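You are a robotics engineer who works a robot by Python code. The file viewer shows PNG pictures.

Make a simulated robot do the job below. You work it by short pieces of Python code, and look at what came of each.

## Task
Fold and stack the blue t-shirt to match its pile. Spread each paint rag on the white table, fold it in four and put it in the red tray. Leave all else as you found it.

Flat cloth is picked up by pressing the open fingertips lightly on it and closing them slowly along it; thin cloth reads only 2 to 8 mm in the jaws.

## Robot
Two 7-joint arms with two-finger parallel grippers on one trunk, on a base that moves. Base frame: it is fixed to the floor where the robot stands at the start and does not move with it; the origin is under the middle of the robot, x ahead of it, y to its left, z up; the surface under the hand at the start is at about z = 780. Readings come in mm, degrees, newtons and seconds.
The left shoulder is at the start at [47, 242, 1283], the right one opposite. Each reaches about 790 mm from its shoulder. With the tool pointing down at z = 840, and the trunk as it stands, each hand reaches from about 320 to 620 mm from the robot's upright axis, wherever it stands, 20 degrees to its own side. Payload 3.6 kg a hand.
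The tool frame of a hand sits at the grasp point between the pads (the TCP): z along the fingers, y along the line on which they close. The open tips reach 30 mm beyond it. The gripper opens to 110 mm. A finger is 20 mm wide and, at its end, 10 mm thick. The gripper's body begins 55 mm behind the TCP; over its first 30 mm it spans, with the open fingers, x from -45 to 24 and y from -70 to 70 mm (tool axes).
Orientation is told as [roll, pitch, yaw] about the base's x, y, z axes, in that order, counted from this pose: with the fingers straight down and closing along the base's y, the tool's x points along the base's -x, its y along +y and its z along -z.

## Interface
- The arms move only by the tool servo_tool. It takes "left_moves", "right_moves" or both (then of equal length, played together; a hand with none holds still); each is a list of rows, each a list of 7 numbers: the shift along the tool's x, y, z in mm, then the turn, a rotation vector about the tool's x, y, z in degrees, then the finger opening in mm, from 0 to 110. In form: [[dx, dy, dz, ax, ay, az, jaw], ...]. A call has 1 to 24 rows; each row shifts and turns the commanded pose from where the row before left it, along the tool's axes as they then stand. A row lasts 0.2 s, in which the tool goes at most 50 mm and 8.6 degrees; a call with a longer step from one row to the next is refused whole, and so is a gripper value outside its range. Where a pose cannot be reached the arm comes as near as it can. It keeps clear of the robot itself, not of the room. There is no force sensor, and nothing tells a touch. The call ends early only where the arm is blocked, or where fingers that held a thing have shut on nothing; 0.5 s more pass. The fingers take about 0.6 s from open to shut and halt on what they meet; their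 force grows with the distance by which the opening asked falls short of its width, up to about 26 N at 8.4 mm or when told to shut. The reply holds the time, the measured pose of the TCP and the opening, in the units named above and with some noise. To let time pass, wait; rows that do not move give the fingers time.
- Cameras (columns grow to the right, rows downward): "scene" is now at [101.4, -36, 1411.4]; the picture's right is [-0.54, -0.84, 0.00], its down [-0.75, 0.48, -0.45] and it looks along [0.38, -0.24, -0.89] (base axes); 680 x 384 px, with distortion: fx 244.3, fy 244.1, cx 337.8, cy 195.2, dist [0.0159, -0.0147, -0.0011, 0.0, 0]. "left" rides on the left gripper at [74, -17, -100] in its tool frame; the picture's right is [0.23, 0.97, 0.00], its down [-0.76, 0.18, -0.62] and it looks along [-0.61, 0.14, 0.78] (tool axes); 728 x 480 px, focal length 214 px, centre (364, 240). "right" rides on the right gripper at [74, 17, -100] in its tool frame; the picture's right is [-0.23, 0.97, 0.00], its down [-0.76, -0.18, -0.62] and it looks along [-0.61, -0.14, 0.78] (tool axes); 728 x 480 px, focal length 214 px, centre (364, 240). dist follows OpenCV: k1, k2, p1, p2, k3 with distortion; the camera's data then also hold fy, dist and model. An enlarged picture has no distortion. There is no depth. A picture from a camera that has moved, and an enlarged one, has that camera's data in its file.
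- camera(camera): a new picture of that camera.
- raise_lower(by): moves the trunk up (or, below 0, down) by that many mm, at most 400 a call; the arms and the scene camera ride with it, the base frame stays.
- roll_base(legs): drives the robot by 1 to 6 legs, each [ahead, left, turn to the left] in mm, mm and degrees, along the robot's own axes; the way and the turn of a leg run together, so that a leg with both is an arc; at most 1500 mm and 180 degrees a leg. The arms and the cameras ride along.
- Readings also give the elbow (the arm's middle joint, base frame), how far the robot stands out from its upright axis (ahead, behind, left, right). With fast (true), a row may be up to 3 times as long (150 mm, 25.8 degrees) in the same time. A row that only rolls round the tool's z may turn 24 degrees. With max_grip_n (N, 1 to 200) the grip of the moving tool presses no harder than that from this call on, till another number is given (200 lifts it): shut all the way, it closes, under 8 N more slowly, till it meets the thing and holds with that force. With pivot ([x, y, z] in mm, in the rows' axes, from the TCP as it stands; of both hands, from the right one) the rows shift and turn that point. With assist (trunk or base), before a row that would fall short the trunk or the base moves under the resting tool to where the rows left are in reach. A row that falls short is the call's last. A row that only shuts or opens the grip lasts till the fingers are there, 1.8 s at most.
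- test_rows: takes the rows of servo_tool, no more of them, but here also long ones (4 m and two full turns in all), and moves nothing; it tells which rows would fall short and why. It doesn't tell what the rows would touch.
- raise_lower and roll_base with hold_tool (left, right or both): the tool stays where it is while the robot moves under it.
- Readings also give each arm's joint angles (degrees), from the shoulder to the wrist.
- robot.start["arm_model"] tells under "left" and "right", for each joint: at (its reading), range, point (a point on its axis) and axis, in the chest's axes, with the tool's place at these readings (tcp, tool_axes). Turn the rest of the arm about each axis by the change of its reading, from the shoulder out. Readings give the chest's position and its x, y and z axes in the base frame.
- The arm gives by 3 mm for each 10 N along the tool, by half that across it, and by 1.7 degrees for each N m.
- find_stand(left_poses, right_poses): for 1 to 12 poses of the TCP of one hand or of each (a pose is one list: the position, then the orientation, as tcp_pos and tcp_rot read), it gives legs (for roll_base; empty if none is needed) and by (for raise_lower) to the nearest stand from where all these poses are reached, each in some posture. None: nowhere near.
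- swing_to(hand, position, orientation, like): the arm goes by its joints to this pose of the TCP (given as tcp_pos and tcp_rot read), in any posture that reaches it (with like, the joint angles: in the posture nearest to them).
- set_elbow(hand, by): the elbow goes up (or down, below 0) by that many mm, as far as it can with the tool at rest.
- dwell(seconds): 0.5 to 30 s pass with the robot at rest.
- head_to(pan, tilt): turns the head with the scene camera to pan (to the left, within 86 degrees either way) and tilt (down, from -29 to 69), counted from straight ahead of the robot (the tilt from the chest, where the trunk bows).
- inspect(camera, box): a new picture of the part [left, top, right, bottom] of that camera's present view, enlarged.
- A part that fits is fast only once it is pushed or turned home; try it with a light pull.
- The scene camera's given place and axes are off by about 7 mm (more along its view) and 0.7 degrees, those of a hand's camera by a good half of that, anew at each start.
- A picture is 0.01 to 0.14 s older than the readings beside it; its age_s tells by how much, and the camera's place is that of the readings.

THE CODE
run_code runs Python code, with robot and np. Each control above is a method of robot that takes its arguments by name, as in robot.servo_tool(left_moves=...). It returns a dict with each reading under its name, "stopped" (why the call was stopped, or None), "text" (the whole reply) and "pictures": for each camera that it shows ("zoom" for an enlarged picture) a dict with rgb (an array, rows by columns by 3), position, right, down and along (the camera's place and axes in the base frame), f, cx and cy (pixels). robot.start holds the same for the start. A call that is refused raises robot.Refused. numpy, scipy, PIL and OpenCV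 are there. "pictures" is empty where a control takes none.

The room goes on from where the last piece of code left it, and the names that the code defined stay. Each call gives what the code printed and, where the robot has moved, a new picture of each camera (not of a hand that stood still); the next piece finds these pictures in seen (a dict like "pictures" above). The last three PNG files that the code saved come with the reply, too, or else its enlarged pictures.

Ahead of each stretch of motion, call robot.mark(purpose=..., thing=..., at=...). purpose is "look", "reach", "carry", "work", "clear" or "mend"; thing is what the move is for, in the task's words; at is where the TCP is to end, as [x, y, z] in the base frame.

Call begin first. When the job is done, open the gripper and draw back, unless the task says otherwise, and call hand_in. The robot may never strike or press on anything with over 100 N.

Request:
begin()

```text
The code runs in /workdir/runs/start0.
time: 0.0
left_tcp_pos: [286.1, -4.2, 999.5]
left_tcp_rot: [-0.2, -0.3, -0.2]
left_width: 110.0
left_joint angles: [92.8, 9.5, -107.1, 119.4, 106.3, -90.1, 137.8]
left_elbow: [359.0, 266.1, 1265.9]
right_tcp_pos: [341.6, -394.0, 1013.9]
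right_tcp_rot: [-0.1, -0.2, 0.2]
right_width: 110.0
right_joint angles: [8.9, 49.1, 4.6, 122.6, 163.6, 163.4, 130.3]
right_elbow: [92.1, -478.9, 1083.0]
trunk travel left (down, up): [-397.0, 366.0]
robot x, y, heading: [0.3, -4.9, -0.0]
stands out: [420.0, 280.0, 340.0, 560.0]
chest position: [27.3, -0.1, 1283.8]
chest axes: [[0.9972, 0.0, -0.0749], [0.0, 1.0, 0.0002], [0.0749, -0.0002, 0.9972]]
head pan, tilt: [-32.5, 63.2]
at 0 s; pictures: scene, right, left
```

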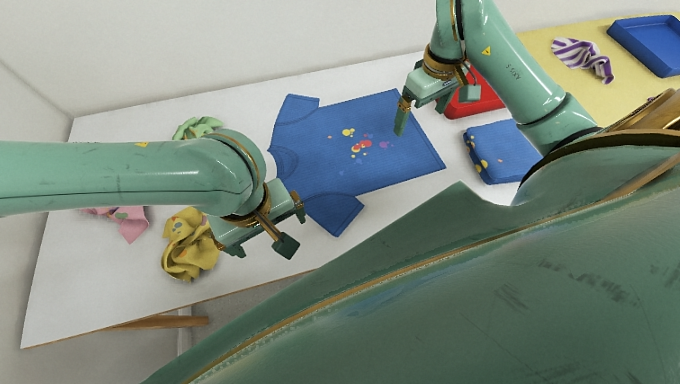

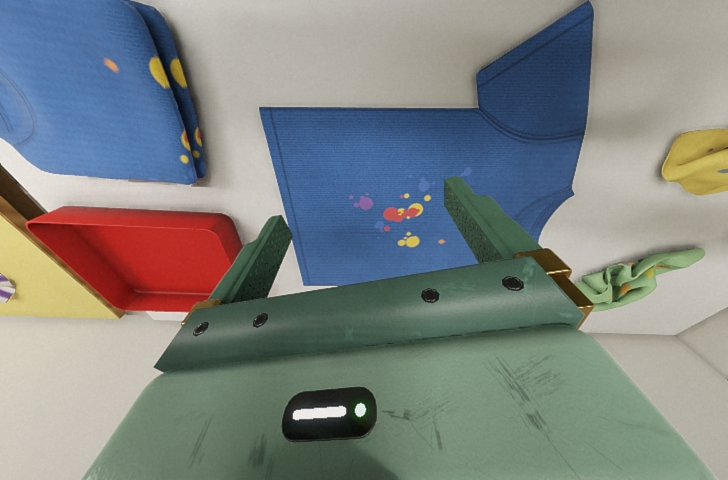

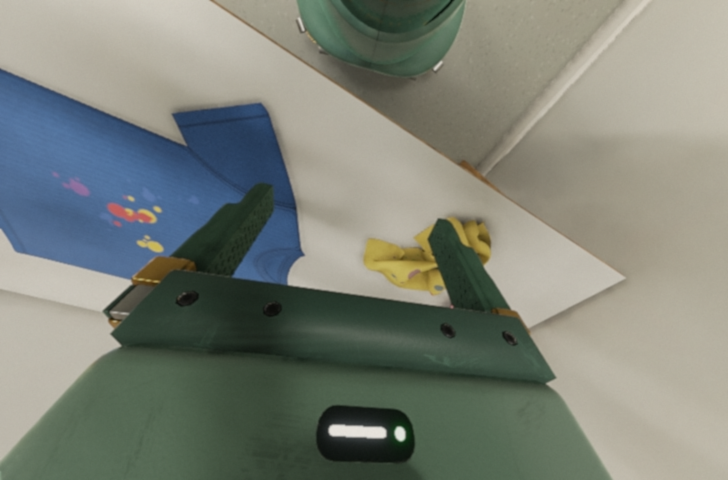

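```python
import numpy as np, json
from PIL import Image
s=robot.start
print(s.keys())
for k,v in s['pictures'].items():
    print(k,{a:(b if a!='rgb' else b.shape) for a,b in v.items()})
print(json.dumps(s['arm_model'],default=str)[:3500])
r=robot.inspect(camera='scene',box=[60,90,290,300])
print(r['text'])
r=robot.inspect(camera='scene',box=[240,70,470,260])
r=robot.inspect(camera='scene',box=[430,0,680,210])
```

```text
dict_keys(['stopped', 'text', 'time', 'left_tcp_pos', 'left_tcp_rot', 'left_width', 'left_joint angles', 'left_elbow', 'right_tcp_pos', 'right_tcp_rot', 'right_width', 'right_joint angles', 'right_elbow', 'trunk travel left (down, up)', 'robot x, y, heading', 'stands out', 'chest position', 'chest axes', 'head pan, tilt', 'pictures', 'arm_model'])
scene {'position': array([ 101.4,  -36. , 1411.4]), 'right': array([-5.370e-01, -8.436e-01,  1.000e-04]), 'down': array([-0.753 ,  0.4793, -0.4508]), 'along': array([ 0.3803, -0.2421, -0.8926]), 'f': 244.3, 'cx': 337.8, 'cy': 195.2, 'fy': 244.1, 'dist': array([ 0.0159, -0.0147, -0.0011,  0.    ,  0.    ]), 'model': 'radial', 'age_s': 0.045, 'rgb': (384, 680, 3)}
right {'position': array([ 268.5, -376.5, 1114.5]), 'right': array([ 0.2227,  0.975 , -0.0017]), 'down': array([ 0.7606, -0.1726,  0.6259]), 'along': array([ 0.6099, -0.1407, -0.78  ]), 'f': 214.3, 'cx': 364.0, 'cy': 240.0, 'age_s': 0.024, 'rgb': (480, 728, 3)}
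left {'position': array([ 212.2,  -21.4, 1099. ]), 'right': array([-0.2249,  0.9744, -0.0048]), 'down': array([0.7589, 0.1782, 0.6263]), 'along': array([ 0.6111,  0.1373, -0.7795]), 'f': 214.3, 'cx': 364.0, 'cy': 240.0, 'age_s': 0.018, 'rgb': (480, 728, 3)}
{"left": {"at": [92.84, 9.53, -107.11, 119.38, 106.28, -90.12, 137.81], "range": [[-66.0, 170.0], [-23.0, 147.0], [-147.0, 147.0], [2.0, 144.0], [-164.0, 164.0], [-164.0, 164.0], [-172.0, 172.0]], "point": [[19.5, 173.9, 0.2], [19.5, 241.9, 0.2], [111.7, 257.4, 4.8], [331.8, 266.1, 7.2], [328.7, 173.7, -20.8], [263.5, -3.1, -74.3], [267.9, -3.3, -129.1]], "axis": [[0.0, -1.0, 0.0002], [-0.0499, 0.0002, 0.9988], [-0.985, -0.1656, -0.0492], [-0.001, 0.29, -0.957], [0.3327, 0.9026, 0.2732], [-0.6172, 0.6455, 0.4499], [-0.0803, 0.0034, 0.9968]], "slides": [false, false, false, false, false, false, false], "tcp": [278.8, -3.7, -263.7], "tool_axes": [[-0.9968, 0.0039, -0.0803], [0.0042, 1.0, -0.003], [0.0803, -0.0034, -0.9968]]}, "right": {"at": [8.9, 49.07, 4.56, 122.62, 163.57, 163.37, 130.33], "range": [[-66.0, 170.0], [-23.0, 147.0], [-147.0, 147.0], [2.0, 144.0], [-164.0, 164.0], [-164.0, 164.0], [-172.0, 172.0]], "point": [[19.5, -173.5, 0.3], [19.5, -241.5, 0.3], [29.0, -312.2, -60.3], [79.6, -478.8, -195.4], [168.1, -464.6, -159.2], [318.3, -393.5, -55.5], [322.6, -393.6, -110.4]], "axis": [[0.0, -1.0, 0.0002], [-0.9879, 0.0, -0.1551], [0.1016, -0.7556, -0.6471], [-0.1954, -0.6529, 0.7318], [0.7669, 0.3634, 0.529], [0.6956, 0.5614, -0.4484], [0.0781, -0.0021, -0.9969]], "slides": [false, false, false, false, false, false, false], "tcp": [333.2, -393.9, -245.0], "tool_axes": [[-0.9969, -0.0031, -0.0781], [-0.0029, 1.0, -0.0024], [0.0781, -0.0021, -0.9969]]}}
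1.81 times; it has an f, cx and cy of its own
at 0 s; pictures: 002_zoom.png, 003_zoom.png, 004_zoom.png
```

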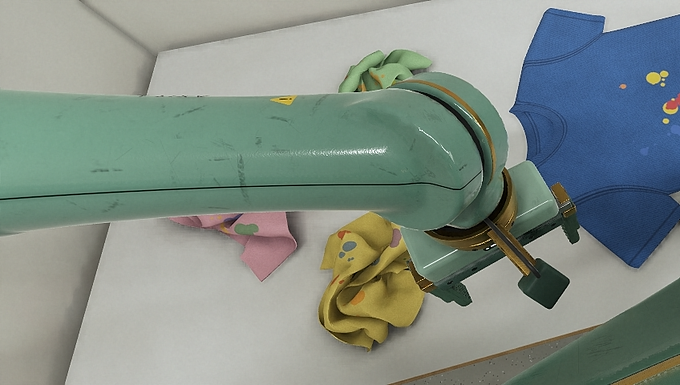

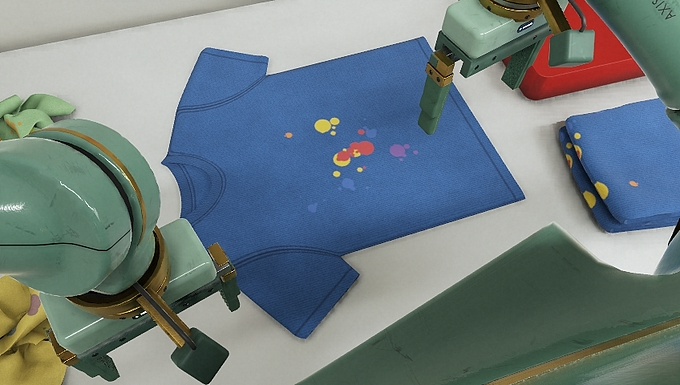

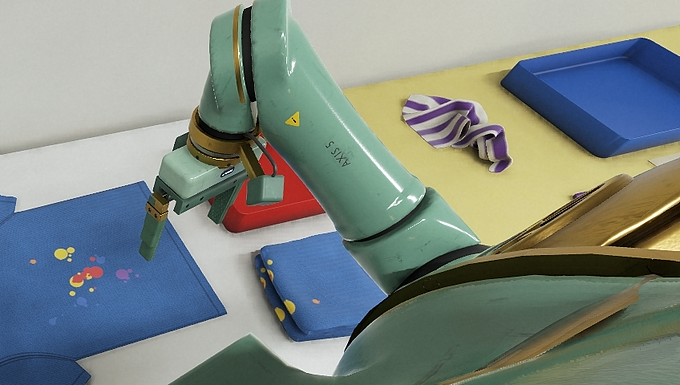

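```python
import cv2
def ray(p,u,v):
    x=(u-p['cx'])/p['f']; y=(v-p['cy'])/p.get('fy',p['f'])
    if p.get('dist') is not None:
        K=np.array([[p['f'],0,p['cx']],[0,p.get('fy',p['f']),p['cy']],[0,0,1.]])
        x,y=cv2.undistortPoints(np.array([[[u,v]]],float),K,np.array(p['dist'],float))[0,0]
    d=np.array(p['right'])*x+np.array(p['down'])*y+np.array(p['along'])
    return np.array(p['position'],float),d/np.linalg.norm(d)
def px2w(p,u,v,z=780.):
    o,d=ray(p,u,v); return o+d*(z-o[2])/d[2]
def w2px(p,P):
    P=np.asarray(P,float); D=P-np.array(p['position'])
    zc=D@np.array(p['along']); x=D@np.array(p['right'])/zc; y=D@np.array(p['down'])/zc
    if p.get('dist') is not None:
        k1,k2,p1,p2,k3=p['dist']; r2=x*x+y*y; rad=1+k1*r2+k2*r2**2+k3*r2**3
        bad=r2>3.2
        x,y=x*rad+2*p1*x*y+p2*(r2+2*x*x), y*rad+p1*(r2+2*y*y)+2*p2*x*y
        x=np.where(bad,1e3,x)
    u=p['f']*x+p['cx']; v=p.get('fy',p['f'])*y+p['cy']
    u=np.where(zc<=1,-1e4,u)
    return u,v
def topdown(p,xr,yr,z=780.,s=1.0,grid=50,name=None):
    # picture: up = +x, left=+y
    xs=np.arange(xr[1],xr[0],-1/s); ys=np.arange(yr[1],yr[0],-1/s)
    X,Y=np.meshgrid(xs,ys,indexing='ij')
    P=np.stack([X,Y,np.full_like(X,z)],-1)
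    u,v=w2px(p,P)
    im=cv2.remap(np.ascontiguousarray(p['rgb']),u.astype(np.float32),v.astype(np.float32),cv2.INTER_CUBIC)
    if grid:
        ov=im.copy()
        for x in range(int(np.ceil(xr[0]/grid)*grid),int(xr[1]),grid):
            r=int(round((xr[1]-x)*s)); cv2.line(ov,(0,r),(im.shape[1],r),(0,0,0),1)
        for y in range(int(np.ceil(yr[0]/grid)*grid),int(yr[1]),grid):
            c=int(round((yr[1]-y)*s)); cv2.line(ov,(c,0),(c,im.shape[0]),(0,0,0),1)
        im=cv2.addWeighted(ov,0.25,im,0.75,0)
        st=grid*2 if grid*s<45 else grid
        for x in range(int(np.ceil(xr[0]/st)*st),int(xr[1]),st):
            r=int(round((xr[1]-x)*s)); cv2.putText(im,str(x),(2,r-2),0,0.4,(255,0,0),1)
        for y in range(int(np.ceil(yr[0]/st)*st),int(yr[1]),st):
            c=int(round((yr[1]-y)*s)); cv2.putText(im,str(y),(c+2,12),0,0.4,(255,0,0),1)
    if name: Image.fromarray(im).save(name)
    return im
sc=robot.start['pictures']['scene']
topdown(sc,(-200,1100),(-1400,700),s=0.7,grid=100,name='td.png')
topdown(robot.start['pictures']['right'],(0,900),(-900,300),s=1,grid=100,name='td2.png')
r=robot.inspect(camera='right',box=[0,0,270,200])
Image.fromarray(r['pictures']['zoom']['rgb']).save('z.png')
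```

```text
at 0 s; pictures: td.png, td2.png, z.png
```

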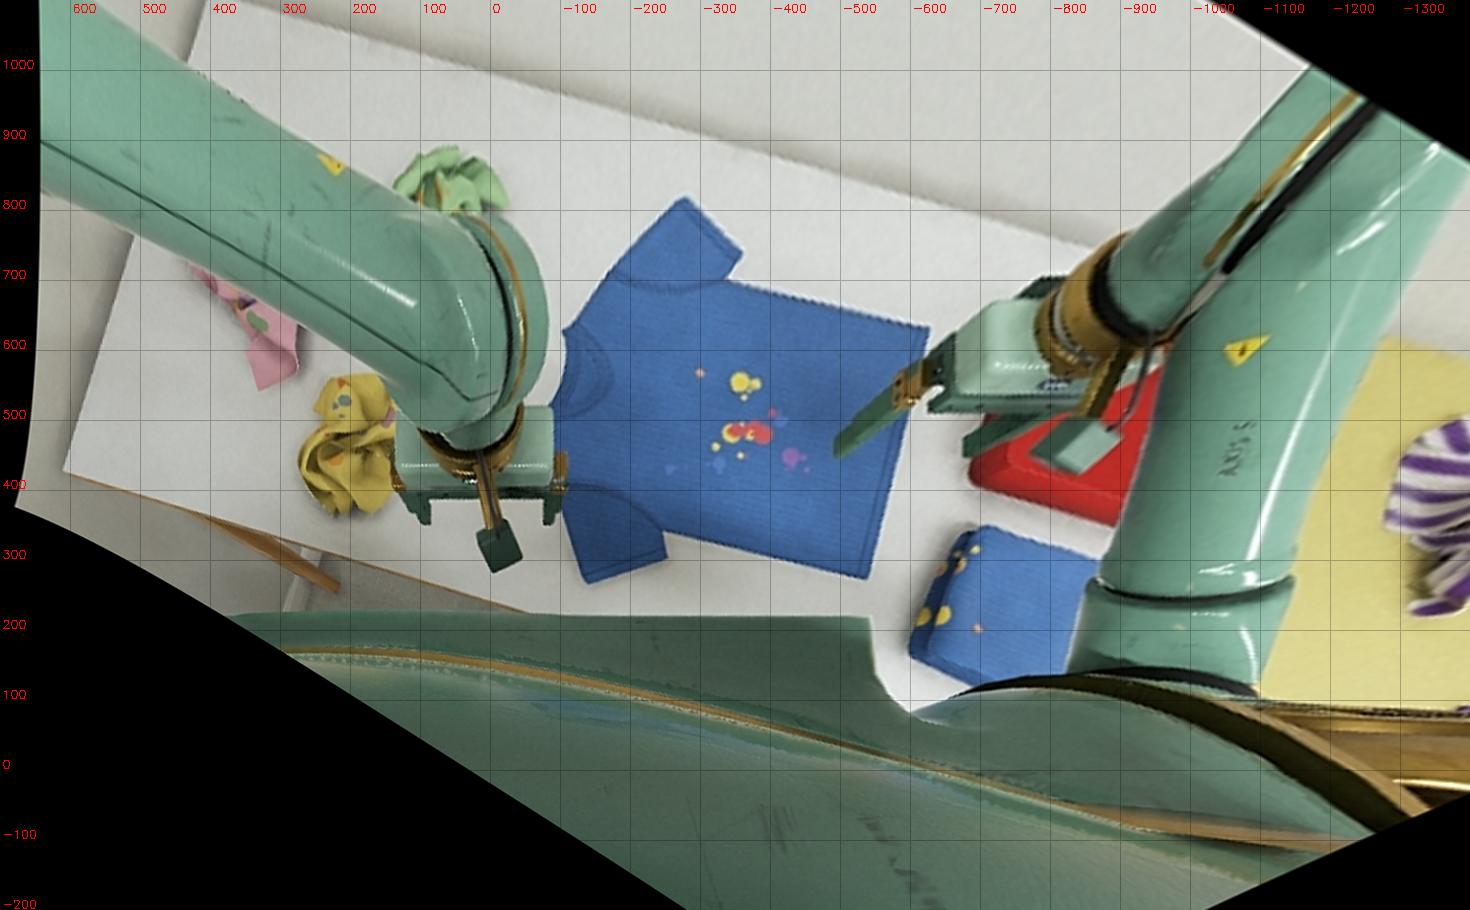

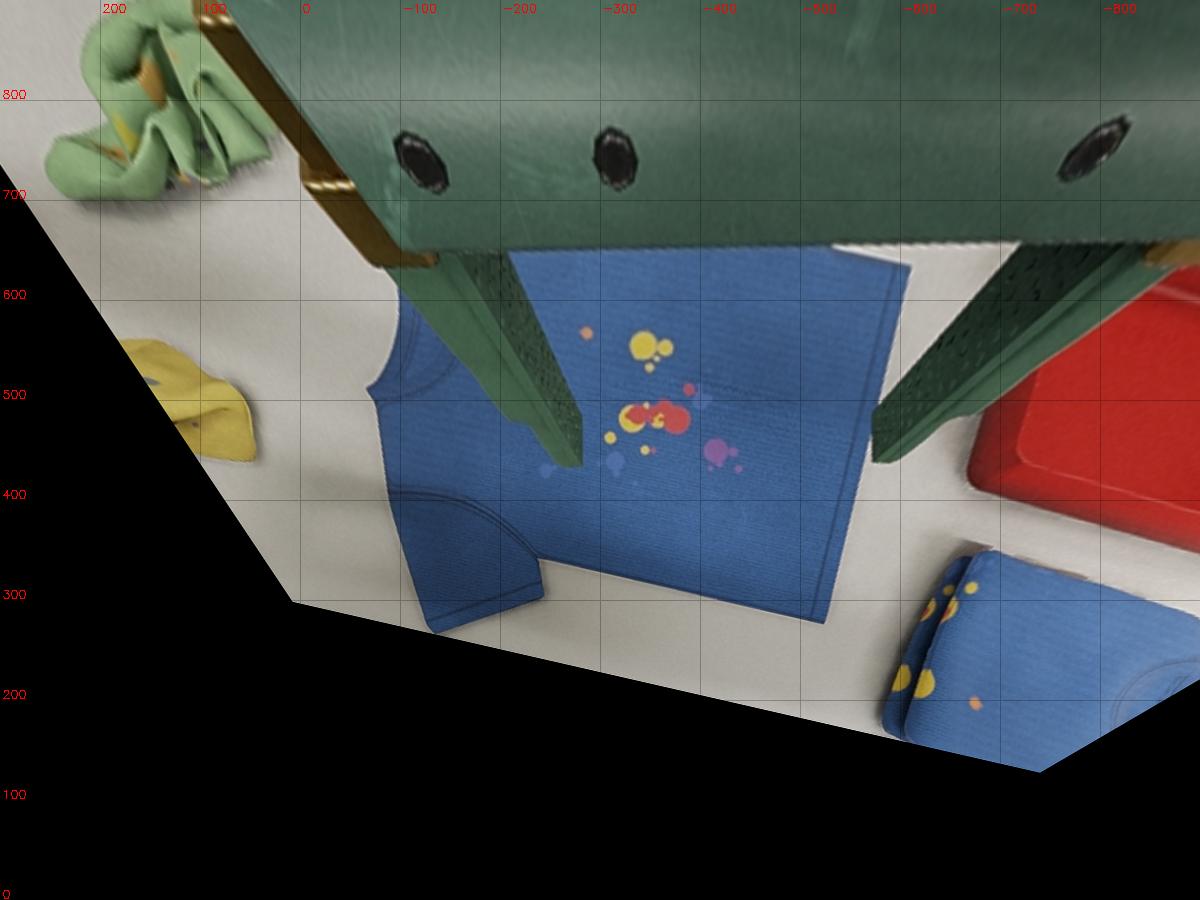

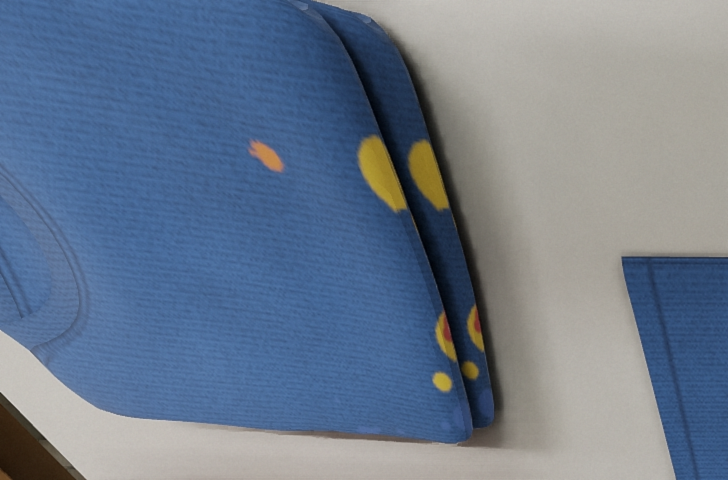

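```python
robot.mark(purpose='look',thing='pile of blue t-shirts')
r=robot.head_to(pan=-70,tilt=50)
print(r['text'])
r=robot.camera(camera='scene')
pS1=r['pictures']['scene']
```

```text
time: 1.4
left_tcp_pos: [286.1, -4.2, 999.5]
left_tcp_rot: [-0.2, -0.3, -0.2]
left_width: 110.0
left_joint angles: [92.8, 9.5, -107.1, 119.4, 106.3, -90.1, 137.8]
left_elbow: [359.0, 266.1, 1265.9]
right_tcp_pos: [341.6, -394.1, 1013.9]
right_tcp_rot: [-0.1, -0.2, 0.2]
right_width: 110.0
right_joint angles: [8.9, 49.1, 4.6, 122.6, 163.6, 163.4, 130.3]
right_elbow: [92.1, -478.9, 1083.0]
trunk travel left (down, up): [-397.0, 366.0]
robot x, y, heading: [0.3, -4.9, -0.0]
stands out: [420.0, 280.0, 340.0, 560.0]
chest position: [27.3, -0.1, 1283.8]
chest axes: [[0.9972, 0.0, -0.0749], [0.0, 1.0, 0.0002], [0.0749, -0.0002, 0.9972]]
head pan, tilt: [-69.9, 50.1]
at 1 s; pictures: scene
```

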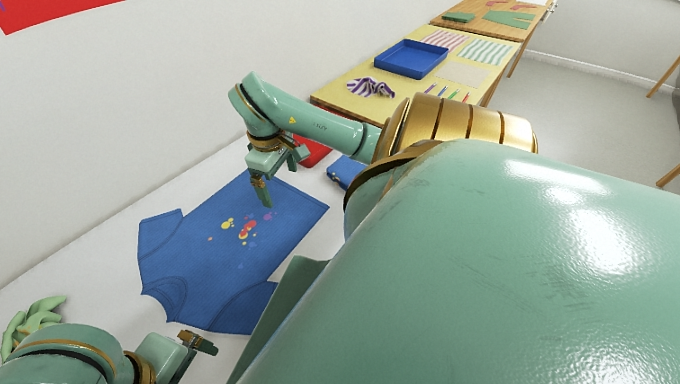

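```python
r=robot.inspect(camera='scene',box=[320,20,530,135])
r=robot.inspect(camera='scene',box=[420,0,560,60])
r=robot.inspect(camera='scene',box=[0,0,200,100])
```

```text
at 1 s; pictures: 009_zoom.png, 010_zoom.png, 011_zoom.png
```

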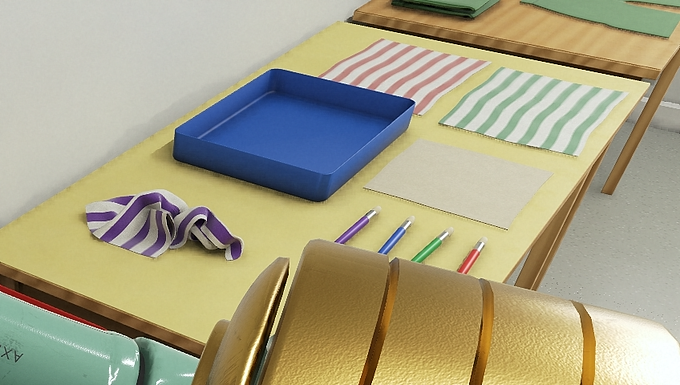

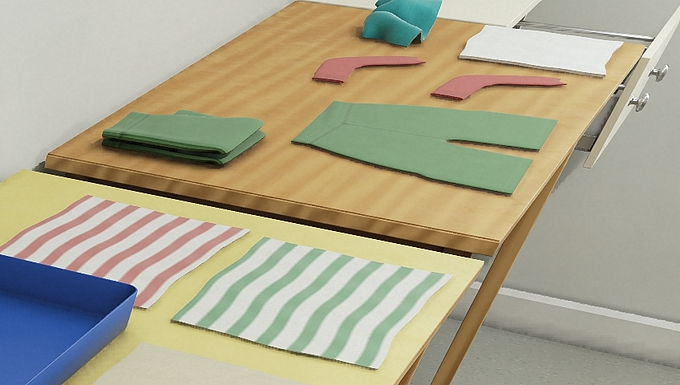

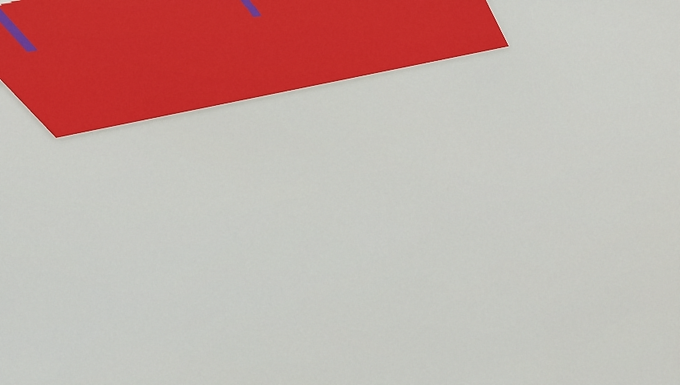

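```python
def tri(obs):
    A=np.zeros((3,3));b=np.zeros(3)
    for p,u,v in obs:
        o,d=ray(p,u,v); M=np.eye(3)-np.outer(d,d); A+=M; b+=M@o
    X=np.linalg.solve(A,b)
    res=[float(np.linalg.norm(np.cross(X-ray(p,u,v)[0],ray(p,u,v)[1]))) for p,u,v in obs]
    return X.round(1),np.round(res,1)
def zoom(cam,box,name=None):
    r=robot.inspect(camera=cam,box=[int(b) for b in box]); p=r['pictures']['zoom']
    if name: Image.fromarray(p['rgb']).save(name)
    return p
def blobs(p,kind):
    im=p['rgb'].astype(int); R,G,B=im[...,0],im[...,1],im[...,2]
    m={'yellow':(R>140)&(G>130)&(B<R-50)&(abs(R-G)<45),'orange':(R>150)&(R>G+30)&(G>B+10)&(G>100),'purple':(R>G+20)&(B>G+25)}[kind]
    n,l,st,c=cv2.connectedComponentsWithStats(m.astype(np.uint8))
    return [(c[i].round(1),int(st[i,4]),px2w(p,*c[i]).round(1)) for i in range(1,n) if st[i,4]>6]
zs=zoom('scene',[190,190,300,270]); zr=zoom('right',[330,165,480,265]); zl=zoom('left',[50,165,200,265])
for nm,p in [('s',zs),('r',zr),('l',zl)]:
    for k in ['yellow','orange','purple']:
        print(nm,k,blobs(p,k))
```

```text
s yellow [(array([252. , 162.9]), 1394, array([ 546.2, -355.8,  780. ])), (array([275.1, 158.3]), 33, array([ 534.2, -364. ,  780. ])), (array([280., 171.]), 83, array([ 525.3, -356.8,  780. ])), (array([358.5, 185.9]), 152, array([ 470.9, -364.6,  780. ])), (array([326.7, 192.5]), 39, array([ 487.3, -353.3,  780. ])), (array([330.8, 223.4]), 534, array([ 471.8, -334.9,  780. ])), (array([384.1, 215.5]), 94, array([ 443.4, -351.4,  780. ])), (array([335.4, 255.5]), 186, array([ 456.1, -316.5,  780. ]))]
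s orange [(array([354.4, 183.2]), 139, array([ 474.5, -365.4,  780. ])), (array([327.4, 195.2]), 18, array([ 485.7, -351.8,  780. ])), (array([329.8, 216.7]), 148, array([ 475.1, -338.8,  780. ])), (array([172.8, 233.9]), 158, array([ 560.3, -294.5,  780. ]))]
s purple [(array([460. , 110.1]), 68, array([ 440. , -439.9,  780. ])), (array([485.6, 111.6]), 30, array([ 423.1, -444.7,  780. ])), (array([446. , 129.4]), 729, array([ 440.8, -422.7,  780. ])), (array([341. , 130.6]), 24, array([ 506.1, -397.7,  780. ])), (array([350.9, 133.1]), 14, array([ 498.8, -398.3,  780. ])), (array([339.8, 139.2]), 13, array([ 503. , -391.5,  780. ])), (array([373. , 145.5]), 15, array([ 479.5, -394.8,  780. ])), (array([389.7, 157.1]), 32, array([ 464.1, -390.7,  780. ])), (array([343.6, 166.1]), 66, array([ 488.5, -374.2,  780. ])), (array([378. , 177.2]), 17, array([ 462.7, -374.6,  780. ])), (array([347.6, 197.7]), 20, array([ 472.4, -354.6,  780. ])), (array([318.1, 201.8]), 13, array([ 488.5, -345.6,  780. ])), (array([392.2, 204.8]), 21, array([ 442.8, -359.9,  780. ]))]
r yellow [(array([371.3, 147.7]), 333, array([ 451.3, -344. ,  780. ])), (array([471.6, 158.3]), 578, array([ 463.6, -309.3,  780. ])), (array([423.5, 205.3]), 1557, array([ 479.3, -327.5,  780. ])), (array([344.4, 220.1]), 448, array([ 479.1, -356.9,  780. ])), (array([379.2, 250.9]), 117, array([ 495.8, -345.5,  780. ])), (array([381., 330.]), 218, array([ 534.1, -348.5,  780. ])), (array([388. , 368.7]), 3224, array([ 555.2, -347.6,  780. ])), (array([365.9, 350.5]), 90, array([ 543.4, -355.6,  780. ]))]
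r orange [(array([414.7, 216.5]), 396, array([ 483.4, -331.1,  780. ])), (array([343.8, 228.4]), 384, array([ 482.7, -357.6,  780. ])), (array([382.6, 246.8]), 47, array([ 494.2, -344.1,  780. ])), (array([538.9, 367.5]), 327, array([ 568.5, -285.9,  780. ]))]
r purple [(array([181.6, 139.3]), 61, array([ 433.1, -409.5,  780. ])), (array([347.7, 150.9]), 61, array([ 450.7, -352.4,  780. ])), (array([105.5, 153.4]), 177, array([ 432.4, -437.3,  780. ])), (array([176. , 182.8]), 2840, array([ 449.7, -415.2,  780. ])), (array([130.3, 191.5]), 320, array([ 449.5, -432.4,  780. ])), (array([313.2, 206.5]), 41, array([ 470.7, -367.6,  780. ])), (array([300.9, 247.5]), 256, array([ 487.5, -374.6,  780. ])), (array([371.2, 216.2]), 33, array([ 479.7, -347. ,  780. ])), (array([371.1, 225. ]), 15, array([ 483.5, -347.4,  780. ])), (array([401.8, 248.9]), 22, array([ 496.8, -337. ,  780. ])), (array([275.6, 305.7]), 107, array([ 512.5, -388.4,  780. ])), (array([256.3, 299.5]), 19, array([ 507.9, -395.4,  780. ]))]
l yellow [(array([392.4, 161. ]), 369, array([ 464.8, -362.3,  780. ])), (array([519.9, 212.7]), 590, array([ 477.6, -326.7,  780. ])), (array([384.4, 222.8]), 519, array([ 493.5, -376.1,  780. ])), (array([477.9, 239.8]), 1667, array([ 493.8, -345.8,  780. ])), (array([439.7, 267.7]), 123, array([ 510.7, -364.6,  780. ])), (array([470.4, 347.3]), 238, array([ 550.4, -368.3,  780. ])), (array([458.9, 362.2]), 93, array([ 559.9, -375.8,  780. ])), (array([492.1, 388.1]), 3523, array([ 572.1, -368. ,  780. ]))]
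l orange [(array([386. , 230.9]), 518, array([ 497.2, -377.1,  780. ])), (array([470.6, 246.4]), 496, array([ 497.6, -349.6,  780. ])), (array([413.1, 239.2]), 8, array([ 499., -369.,  780.])), (array([442.4, 264.7]), 67, array([ 509., -363.,  780.]))]
l purple [(array([31., 46.]), 212, array([ 444.9, -458. ,  780. ])), (array([135.3,  67.7]), 61, array([ 445.7, -429.5,  780. ])), (array([143.9, 111. ]), 3615, array([ 462.8, -435.7,  780. ])), (array([82.2, 99. ]), 386, array([ 462.5, -453.3,  780. ])), (array([361.2, 152.2]), 30, array([ 463.4, -371.4,  780. ])), (array([368.4, 160.3]), 12, array([ 466.4, -370.3,  780. ])), (array([301., 183.]), 9, array([ 481.8, -397.6,  780. ])), (array([291.5, 184.6]), 8, array([ 483.3, -401.2,  780. ])), (array([418. , 230.1]), 15, array([ 494.2, -365.6,  780. ])), (array([404.4, 267.4]), 26, array([ 513.6, -377.4,  780. ])), (array([298.8, 267.9]), 16, array([ 522.9, -416.2,  780. ])), (array([327.7, 288.8]), 12, array([ 531.3, -410.2,  780. ]))]
at 1 s; pictures: 012_zoom.png, 013_zoom.png, 014_zoom.png
```

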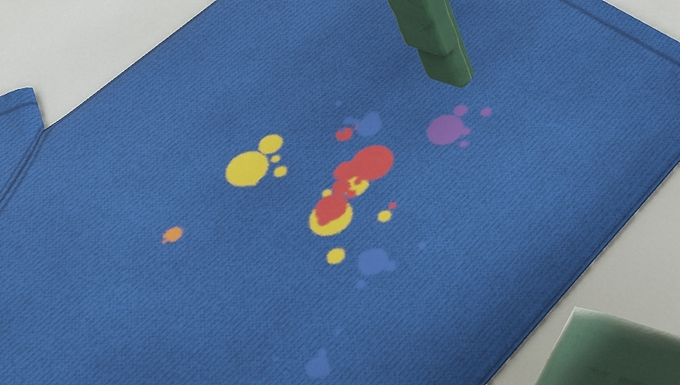

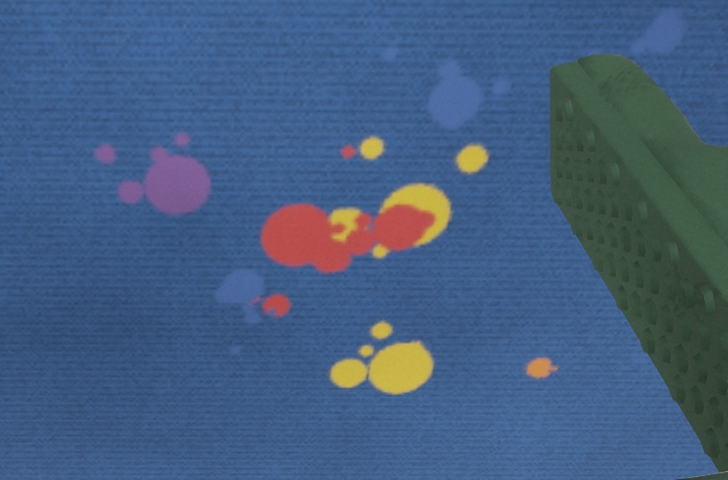

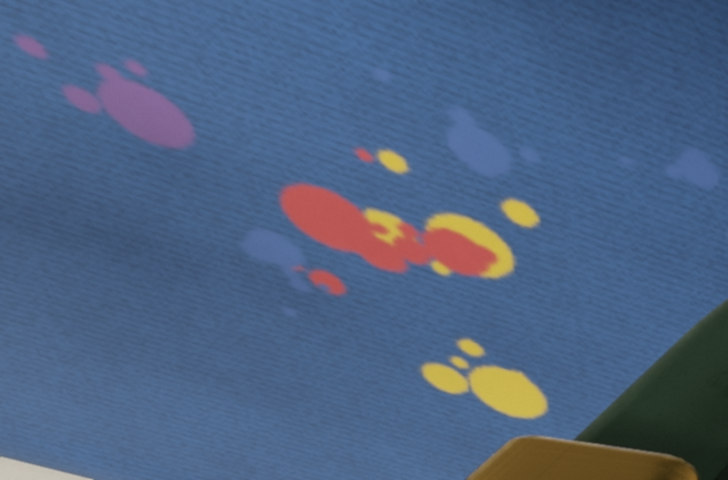

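```python
pts=[((384.1,215.5),(371.3,147.7),(392.4,161.)),((335.4,255.5),(471.6,158.3),(519.9,212.7)),((280,171),(381,330),(470.4,347.3)),((446,129.4),(178,185),(146,113))]
for a,b,c in pts:
    print(tri([(zs,*a),(zr,*b),(zl,*c)]),tri([(zr,*b),(zl,*c)])[0],tri([(zs,*a),(zr,*b)])[0])
pR0=robot.camera(camera='right')['pictures']['right']
z1=zoom('right',[0,0,240,200],'a.png')
z2=zoom('right',[100,0,240,200],'b.png')
z3=zoom('right',[0,150,300,340],'c.png')
```

```text
(array([ 443.5, -345. ,  794.7]), array([7.6, 0.5, 7.9])) [ 447.6 -344.6  795.3] [ 439.2 -345.8  794.6]
(array([ 455.8, -311.3,  794.4]), array([7.2, 1. , 7.9])) [ 459.8 -311.   794.9] [ 452.1 -312.3  793.1]
(array([ 522. , -349. ,  796.6]), array([7.2, 1.2, 8.2])) [ 527.1 -348.8  795.9] [ 515.5 -349.8  799. ]
(array([ 441.2, -413.1,  796.1]), array([8.9, 0.7, 8.2])) [ 445.8 -412.3  796.6] [ 433.8 -412.2  801.5]
at 1 s; pictures: a.png, b.png, c.png
```

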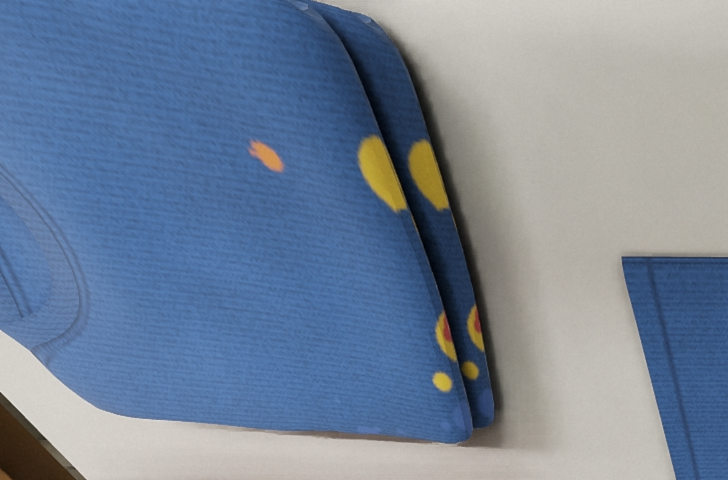

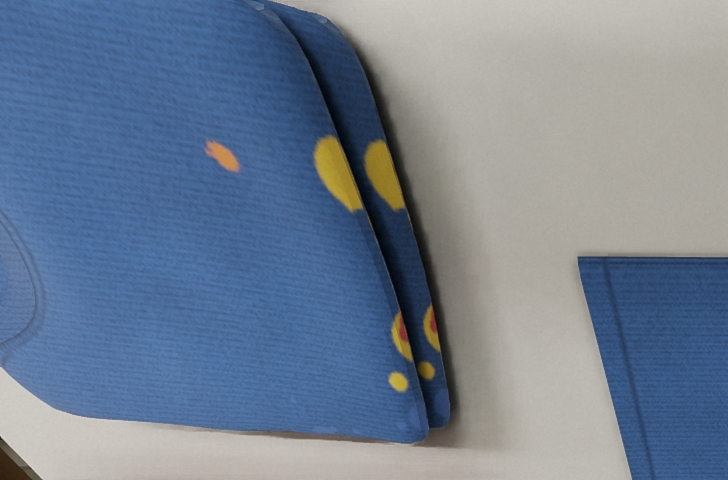

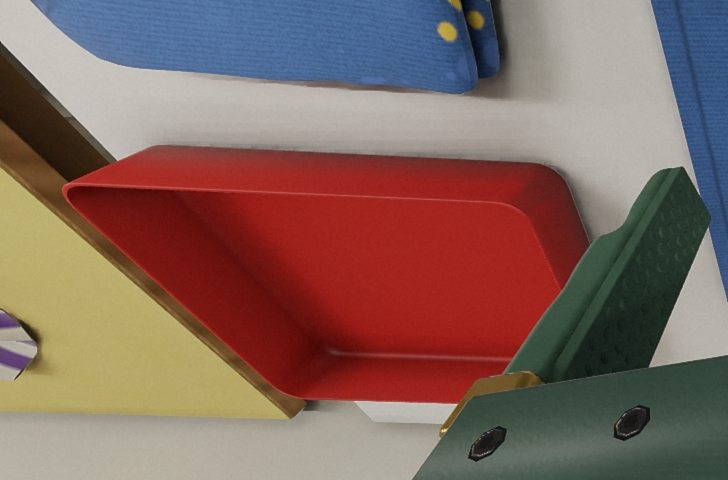

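```python
pL0=robot.camera(camera='left')['pictures']['left']
zoom('left',[200,0,560,200],'a.png')
topdown(pL0,(100,900),(-700,700),z=794,s=1,grid=50,name='b.png')
topdown(pR0,(50,900),(-1000,200),z=794,s=1.2,grid=50,name='c.png')
print(robot.find_stand(left_poses=[[780,-200,825,0,0,0]]))
```

```text
{'stopped': None, 'text': 'legs: [[150.0, 0.0, 0.0], [0.0, 0.0, -60.0]]\nby: -100.0', 'legs': [[150.0, 0.0, 0.0], [0.0, 0.0, -60.0]], 'by': -100.0, 'pictures': {}}
at 1 s; pictures: scene, a.png, b.png, c.png
```

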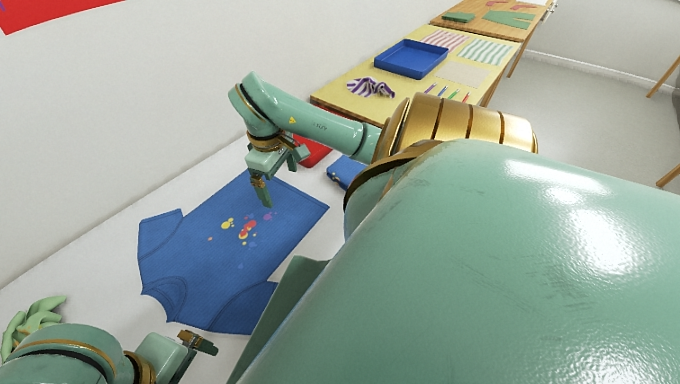

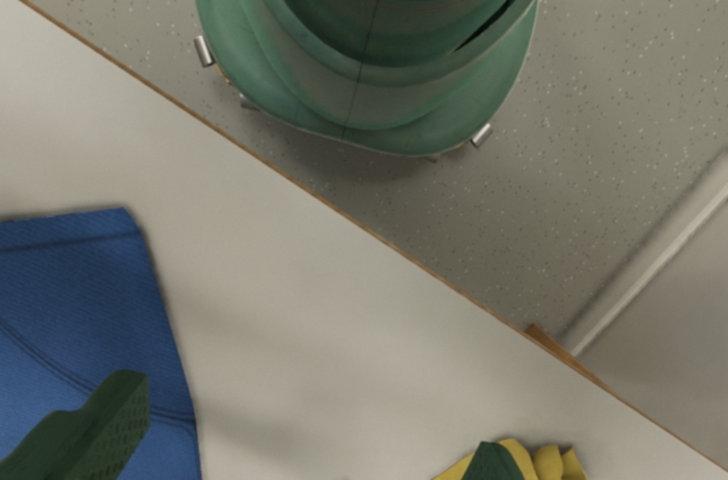

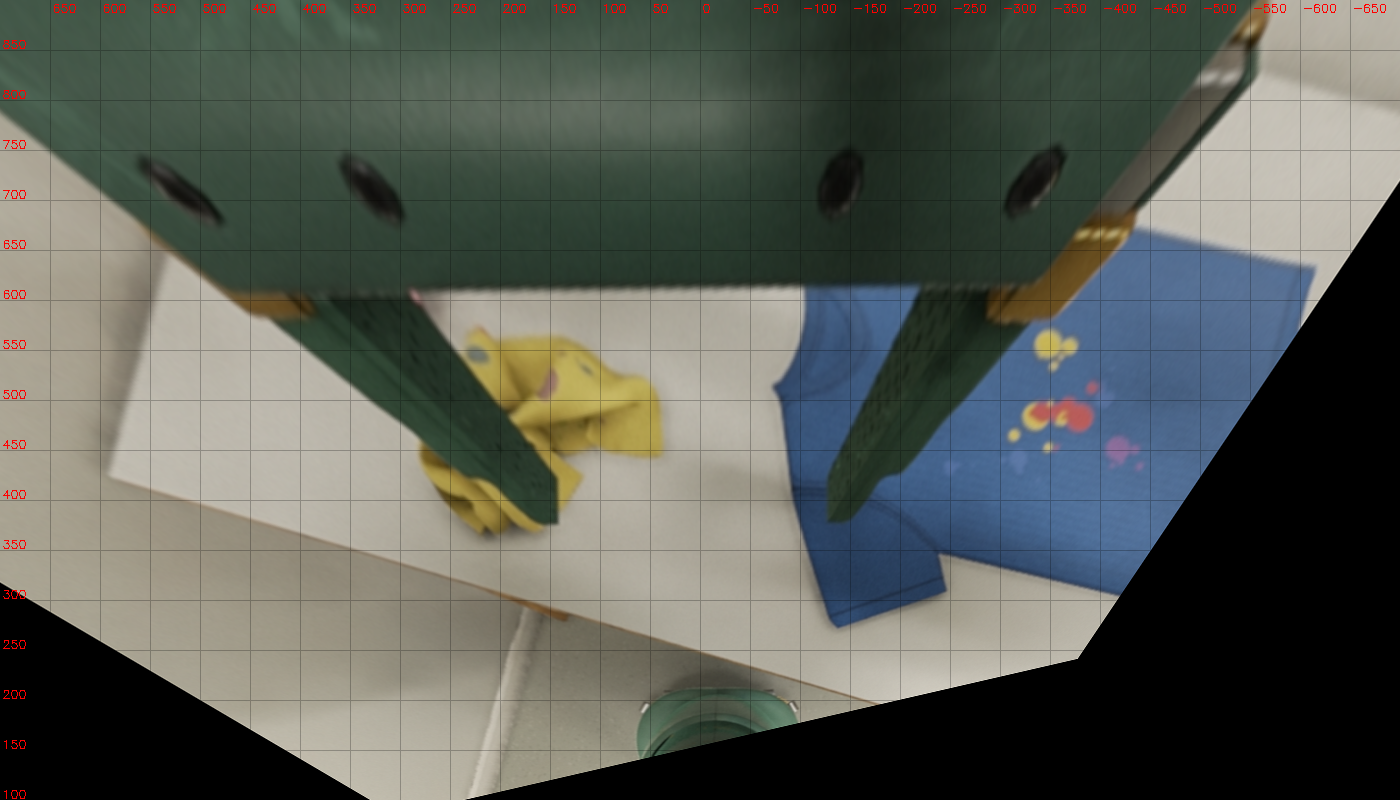

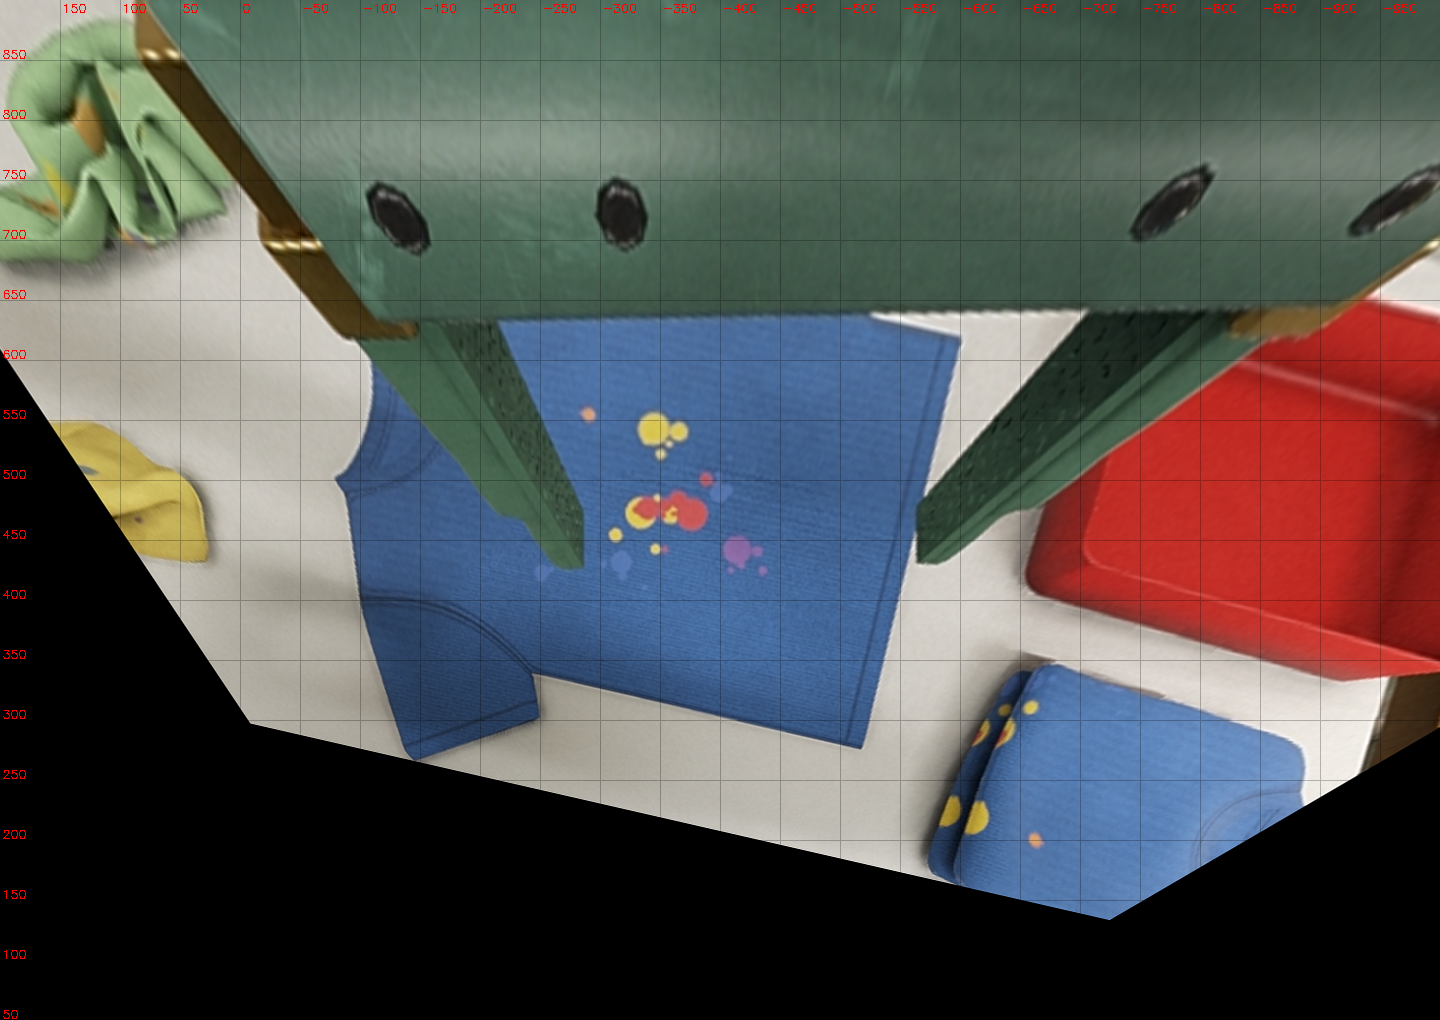

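```python
from scipy.spatial.transform import Rotation as Rot, Slerp
from scipy.optimize import least_squares
TH=np.radians(-16.5)
U=np.array([np.cos(TH),np.sin(TH),0]); V=np.array([-np.sin(TH),np.cos(TH),0]); Z=np.array([0,0,1.])
def T2W(u,v,z): return U*u+V*v+Z*z
def W2T(P): P=np.asarray(P,float); return np.stack([P@U,P@V,P[...,2]],-1)
R0=np.diag([-1.,1,-1])
def rpy2R(r): return Rot.from_euler('xyz',r,degrees=True).as_matrix()@R0
def R2rpy(R): return Rot.from_matrix(R@R0.T).as_euler('xyz',degrees=True)
def ori(yaw=0,tilt=0,tdir=0):
    # yaw: in table frame; tilt: finger tips lean toward table direction tdir (0=away from robot, 90=left)
    Ry=Rot.from_euler('z',yaw-16.5,degrees=True).as_matrix()@R0
    d=U*np.cos(np.radians(tdir))+V*np.sin(np.radians(tdir))
    ax=np.cross(-Z,d)
    return Rot.from_rotvec(ax*np.radians(tilt)).as_matrix()@Ry
AM=robot.start['arm_model']
def fk(h,q,allp=False):
    m=AM[h]; R=np.eye(3); t=np.zeros(3); pts=[]
    for i in range(7):
        a=np.array(m['axis'][i]); a=a/np.linalg.norm(a); p=np.array(m['point'][i])
        pts.append(R@p+t)
        Ri=Rot.from_rotvec(a*np.radians(q[i]-m['at'][i])).as_matrix()
        t=R@(p-Ri@p)+t; R=R@Ri
    P=R@np.array(m['tcp'])+t; Rt=R@np.array(m['tool_axes']).T
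    return (P,Rt,pts) if allp else (P,Rt)
def chest_of(u,v,head,dz):
    Rz=Rot.from_euler('z',head-16.5,degrees=True).as_matrix()
    C=np.array(robot.start['chest axes']).T
    return T2W(u,v,0)+Rz@np.array([27,4.8,1283.8+dz]),Rz@C
def ik(h,P,R,ch,q0,w=0.02):
    c,C=ch; Pl=C.T@(P-c); Rl=C.T@R; rg=np.array(AM[h]['range']); lo=rg[:,0]+2; hi=rg[:,1]-2
    q0=np.clip(np.array(q0,float),lo+.01,hi-.01)
    def f(q):
        p,r=fk(h,q); return np.r_[p-Pl,Rot.from_matrix(r@Rl.T).as_rotvec()*200,w*(q-q0)]
    s=least_squares(f,q0,bounds=(lo,hi),max_nfev=60); e=f(s.x)
    return s.x,np.linalg.norm(e[:3]),np.degrees(np.linalg.norm(e[3:6])/200)
def reach(h,P,R,ch,n=8,seed=0):
    rs=np.random.RandomState(seed); rg=np.array(AM[h]['range']); out=[]
    for i in range(n):
        q0=AM[h]['at'] if i==0 else rs.uniform(rg[:,0]*.8,rg[:,1]*.8)
        q,ep,er=ik(h,P,R,ch,q0,w=0.002)
        out.append((ep+er*3,q))
    return sorted(out,key=lambda x:x[0])
last=robot.start
for h in ['left','right']:
    p,r=fk(h,last[h+'_joint angles']); C=np.array(last['chest axes']).T
    print(C@p+last['chest position'],R2rpy(C@r))
import time
t0=time.time()
for dz in [0,-150]:
  ch=chest_of(0,-220,0,dz)
  for (u,z,tilt) in [(300,825,0),(420,825,0),(600,825,0),(650,825,0),(700,825,30),(750,880,45),(300,1280,0),(350,1280,0),(350,1280,30)]:
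    o=reach('right',T2W(u,-420,z),ori(90,tilt),ch,n=4)
    print(dz,u,z,tilt,round(o[0][0],1),o[0][1].round())
print(time.time()-t0)
```

```text
[285.03223188  -3.92072266 999.8552331 ] [-0.19699219 -0.23556949 -0.26913566]
[ 341.19649694 -394.14328369 1014.62658633] [-0.09244902 -0.17341731  0.16219415]
0 300 825 0 0.0 [  67.   46. -114.  115. -150.   73.  153.]
0 420 825 0 0.0 [ 21.  18. -28.  91. 162. 121.  75.]
0 600 825 0 13.0 [  68.    2.  -87.   11. -119.   74.   80.]
0 650 825 0 58.9 [  69.    2.  -85.   11. -119.   68.   82.]
0 700 825 30 32.8 [  65.    2.  -81.   11. -123.   35.   98.]
0 750 880 45 31.2 [  69.    2. -101.   11. -111.   21.  113.]
0 300 1280 0 0.0 [ -3. 145.  35. 128. -59.  84. 115.]
0 350 1280 0 0.0 [ 128.   50.  -92.  118. -103.  125.  117.]
0 350 1280 30 0.0 [ -7. 135.  44. 139. -92.  73. 145.]
-150 300 825 0 0.0 [ 24.  40. -38. 136. 162. 157.  84.]
-150 420 825 0 0.0 [ 37.  30. -36. 110. 162. 154.  71.]
-150 600 825 0 0.0 [ 61.   8. -27.  51. 162. 127.  61.]
-150 650 825 0 12.6 [  83.    2.  -91.   11. -118.   92.   72.]
-150 700 825 30 0.0 [ 59.   0. -11.  44. 162.  81.  75.]
-150 750 880 45 0.0 [ 63.  -2.  -6.  41. 162.  64.  79.]
-150 300 1280 0 0.0 [ -4. 145.  50. 102. -72. 124.  94.]
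-150 350 1280 0 0.0 [-17. 145.  59.  93. -84. 130.  92.]
-150 350 1280 30 0.0 [  8. 145.  41. 114. -70.  87. 114.]
9.545623302459717
at 1 s; pictures: none, as the robot has not moved
```

```python
def margin(h,q):
    rg=np.array(AM[h]['range']); return np.minimum(q-rg[:,0],rg[:,1]-q)
def ikgood(h,P,R,ch,q0,pref=None,wp=0.03):
    c,C=ch; Pl=C.T@(P-c); Rl=C.T@R; rg=np.array(AM[h]['range']); lo=rg[:,0]+1; hi=rg[:,1]-1
    q0=np.clip(np.array(q0,float),lo+.01,hi-.01)
    def f(q):
        p,r=fk(h,q); m=margin(h,q)
        return np.r_[p-Pl,Rot.from_matrix(r@Rl.T).as_rotvec()*200,0.005*(q-q0),0.03*np.maximum(0,30-m)]
    s=least_squares(f,q0,bounds=(lo,hi),max_nfev=60); e=f(s.x)
    return s.x,np.linalg.norm(e[:3]),np.degrees(np.linalg.norm(e[3:6])/200)
ch=chest_of(15,-185,0,-120)
for h,v in [('left',31),('right',-397)]:
  for yaw in [90,-90]:
    for seed in ([75,40,-90,90,110,-90,0],[75,40,-90,90,-110,90,0]):
        q=np.array(seed,float); print(h,yaw,seed)
        for (u,z) in [(485,825),(420,1000),(285,1200),(470,1020),(650,825),(300,825)]:
            q,ep,er=ikgood(h,T2W(u,v,z),ori(yaw),ch,q)
            print('   ',u,z,q.round(),round(ep,1),round(er,1))
```

```text
left 90 [75, 40, -90, 90, 110, -90, 0]
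    485 825 [  98.   36. -123.   95.  110.  -69.  167.] 0.0 0.0
    420 1000 [ 135.   39. -136.  118.  132.  -74.  171.] 0.0 0.0
    285 1200 [ 169.   49. -131.  130.  163.  -93.  171.] 41.1 9.4
    470 1020 [ 131.   37. -131.  105.  139.  -81.  165.] 0.0 0.0
    650 825 [  83.    2. -116.   11.  139.  -86.  124.] 2.6 0.7
    300 825 [ 112.   45. -146.  127.   99.  -51.  171.] 20.0 12.3
left 90 [75, 40, -90, 90, -110, 90, 0]
    485 825 [  86.   40. -106.   95. -122.   82.  -57.] 0.0 0.0
    420 1000 [ 108.   50. -101.  118. -115.  103.  -56.] 0.0 0.0
    285 1200 [135.  54. -85. 127. -94. 131. -58.] 0.0 0.0
    470 1020 [ 109.   45. -100.  105. -114.  106.  -65.] 0.0 0.0
    650 825 [  81.    2.  -98.   11. -111.   89. -107.] 2.6 0.7
    300 825 [  88.   53. -118.  135. -142.   83.  -26.] 0.0 0.0
left -90 [75, 40, -90, 90, 110, -90, 0]
    485 825 [ 76.  41. -92.  95. 103. -93.  -7.] 0.0 0.0
    420 1000 [ 102.   51.  -94.  118.  130. -109.   12.] 0.0 0.0
    285 1200 [ 167.   52. -123.  133.  163.  -99.    8.] 24.9 7.7
    470 1020 [ 122.   42. -118.  105.  135.  -92.   -6.] 0.0 0.0
    650 825 [  82.    2. -112.   11.  136.  -87.  -56.] 2.6 0.7
    300 825 [  83.   55. -113.  135.   87.  -87.   22.] 0.0 0.0
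left -90 [75, 40, -90, 90, -110, 90, 0]
    485 825 [  73.   41.  -88.   95. -136.   96.  116.] 0.0 0.0
    420 1000 [  93.   50.  -83.  118. -128.  118.  118.] 0.0 0.0
    285 1200 [130.  54. -79. 127. -98. 135. 121.] 0.0 0.0
    470 1020 [ 105.   45.  -96.  105. -117.  110.  114.] 0.0 0.0
    650 825 [  80.    3.  -93.   11. -115.   89.   73.] 2.6 0.7
    300 825 [  78.   56. -108.  135. -146.   90.  148.] 0.0 0.0
right 90 [75, 40, -90, 90, 110, -90, 0]
    485 825 [ 76.  42. -91.  95. 103. -93.  -8.] 0.0 0.0
    420 1000 [ 102.   52.  -94.  118.  130. -109.   11.] 0.0 0.0
    285 1200 [ 169.   52. -125.  133.  163.  -99.    6.] 25.1 7.7
    470 1020 [ 122.   43. -118.  105.  135.  -92.   -7.] 0.0 0.0
    650 825 [  82.    3. -112.   11.  136.  -87.  -57.] 2.3 0.6
    300 825 [  83.   56. -113.  136.   87.  -87.   21.] 0.0 0.0
right 90 [75, 40, -90, 90, -110, 90, 0]
    485 825 [  74.   42.  -88.   95. -135.   95.  115.] 0.0 0.0
    420 1000 [  93.   52.  -83.  118. -127.  117.  117.] 0.0 0.0
    285 1200 [132.  55. -81. 127. -98. 135. 120.] 0.0 0.0
    470 1020 [ 106.   46.  -96.  105. -117.  109.  113.] 0.0 0.0
    650 825 [  81.    3.  -94.   11. -115.   89.   72.] 2.3 0.6
    300 825 [  79.   57. -109.  136. -145.   89.  148.] 0.0 0.0
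right -90 [75, 40, -90, 90, 110, -90, 0]
    485 825 [  98.   37. -123.   95.  110.  -69.  166.] 0.0 0.0
    420 1000 [ 135.   41. -135.  118.  132.  -75.  171.] 0.0 0.0
    285 1200 [ 169.   50. -131.  129.  163.  -94.  171.] 41.6 9.3
    470 1020 [ 131.   38. -131.  105.  138.  -81.  165.] 0.0 0.0
    650 825 [  83.    3. -116.   11.  139.  -87.  123.] 2.3 0.6
    300 825 [ 112.   47. -146.  128.   98.  -51.  171.] 19.5 11.9
right -90 [75, 40, -90, 90, -110, 90, 0]
    485 825 [  87.   41. -107.   95. -121.   82.  -57.] 0.0 0.0
    420 1000 [ 108.   51. -102.  118. -115.  103.  -57.] 0.0 0.0
    285 1200 [136.  55. -86. 127. -95. 132. -59.] 0.0 0.0
    470 1020 [ 109.   46. -101.  105. -114.  106.  -66.] 0.0 0.0
    650 825 [  81.    3.  -98.   11. -110.   89. -108.] 2.3 0.6
    300 825 [  88.   55. -118.  136. -142.   83.  -27.] 0.0 0.0
at 1 s; pictures: none, as the robot has not moved
```

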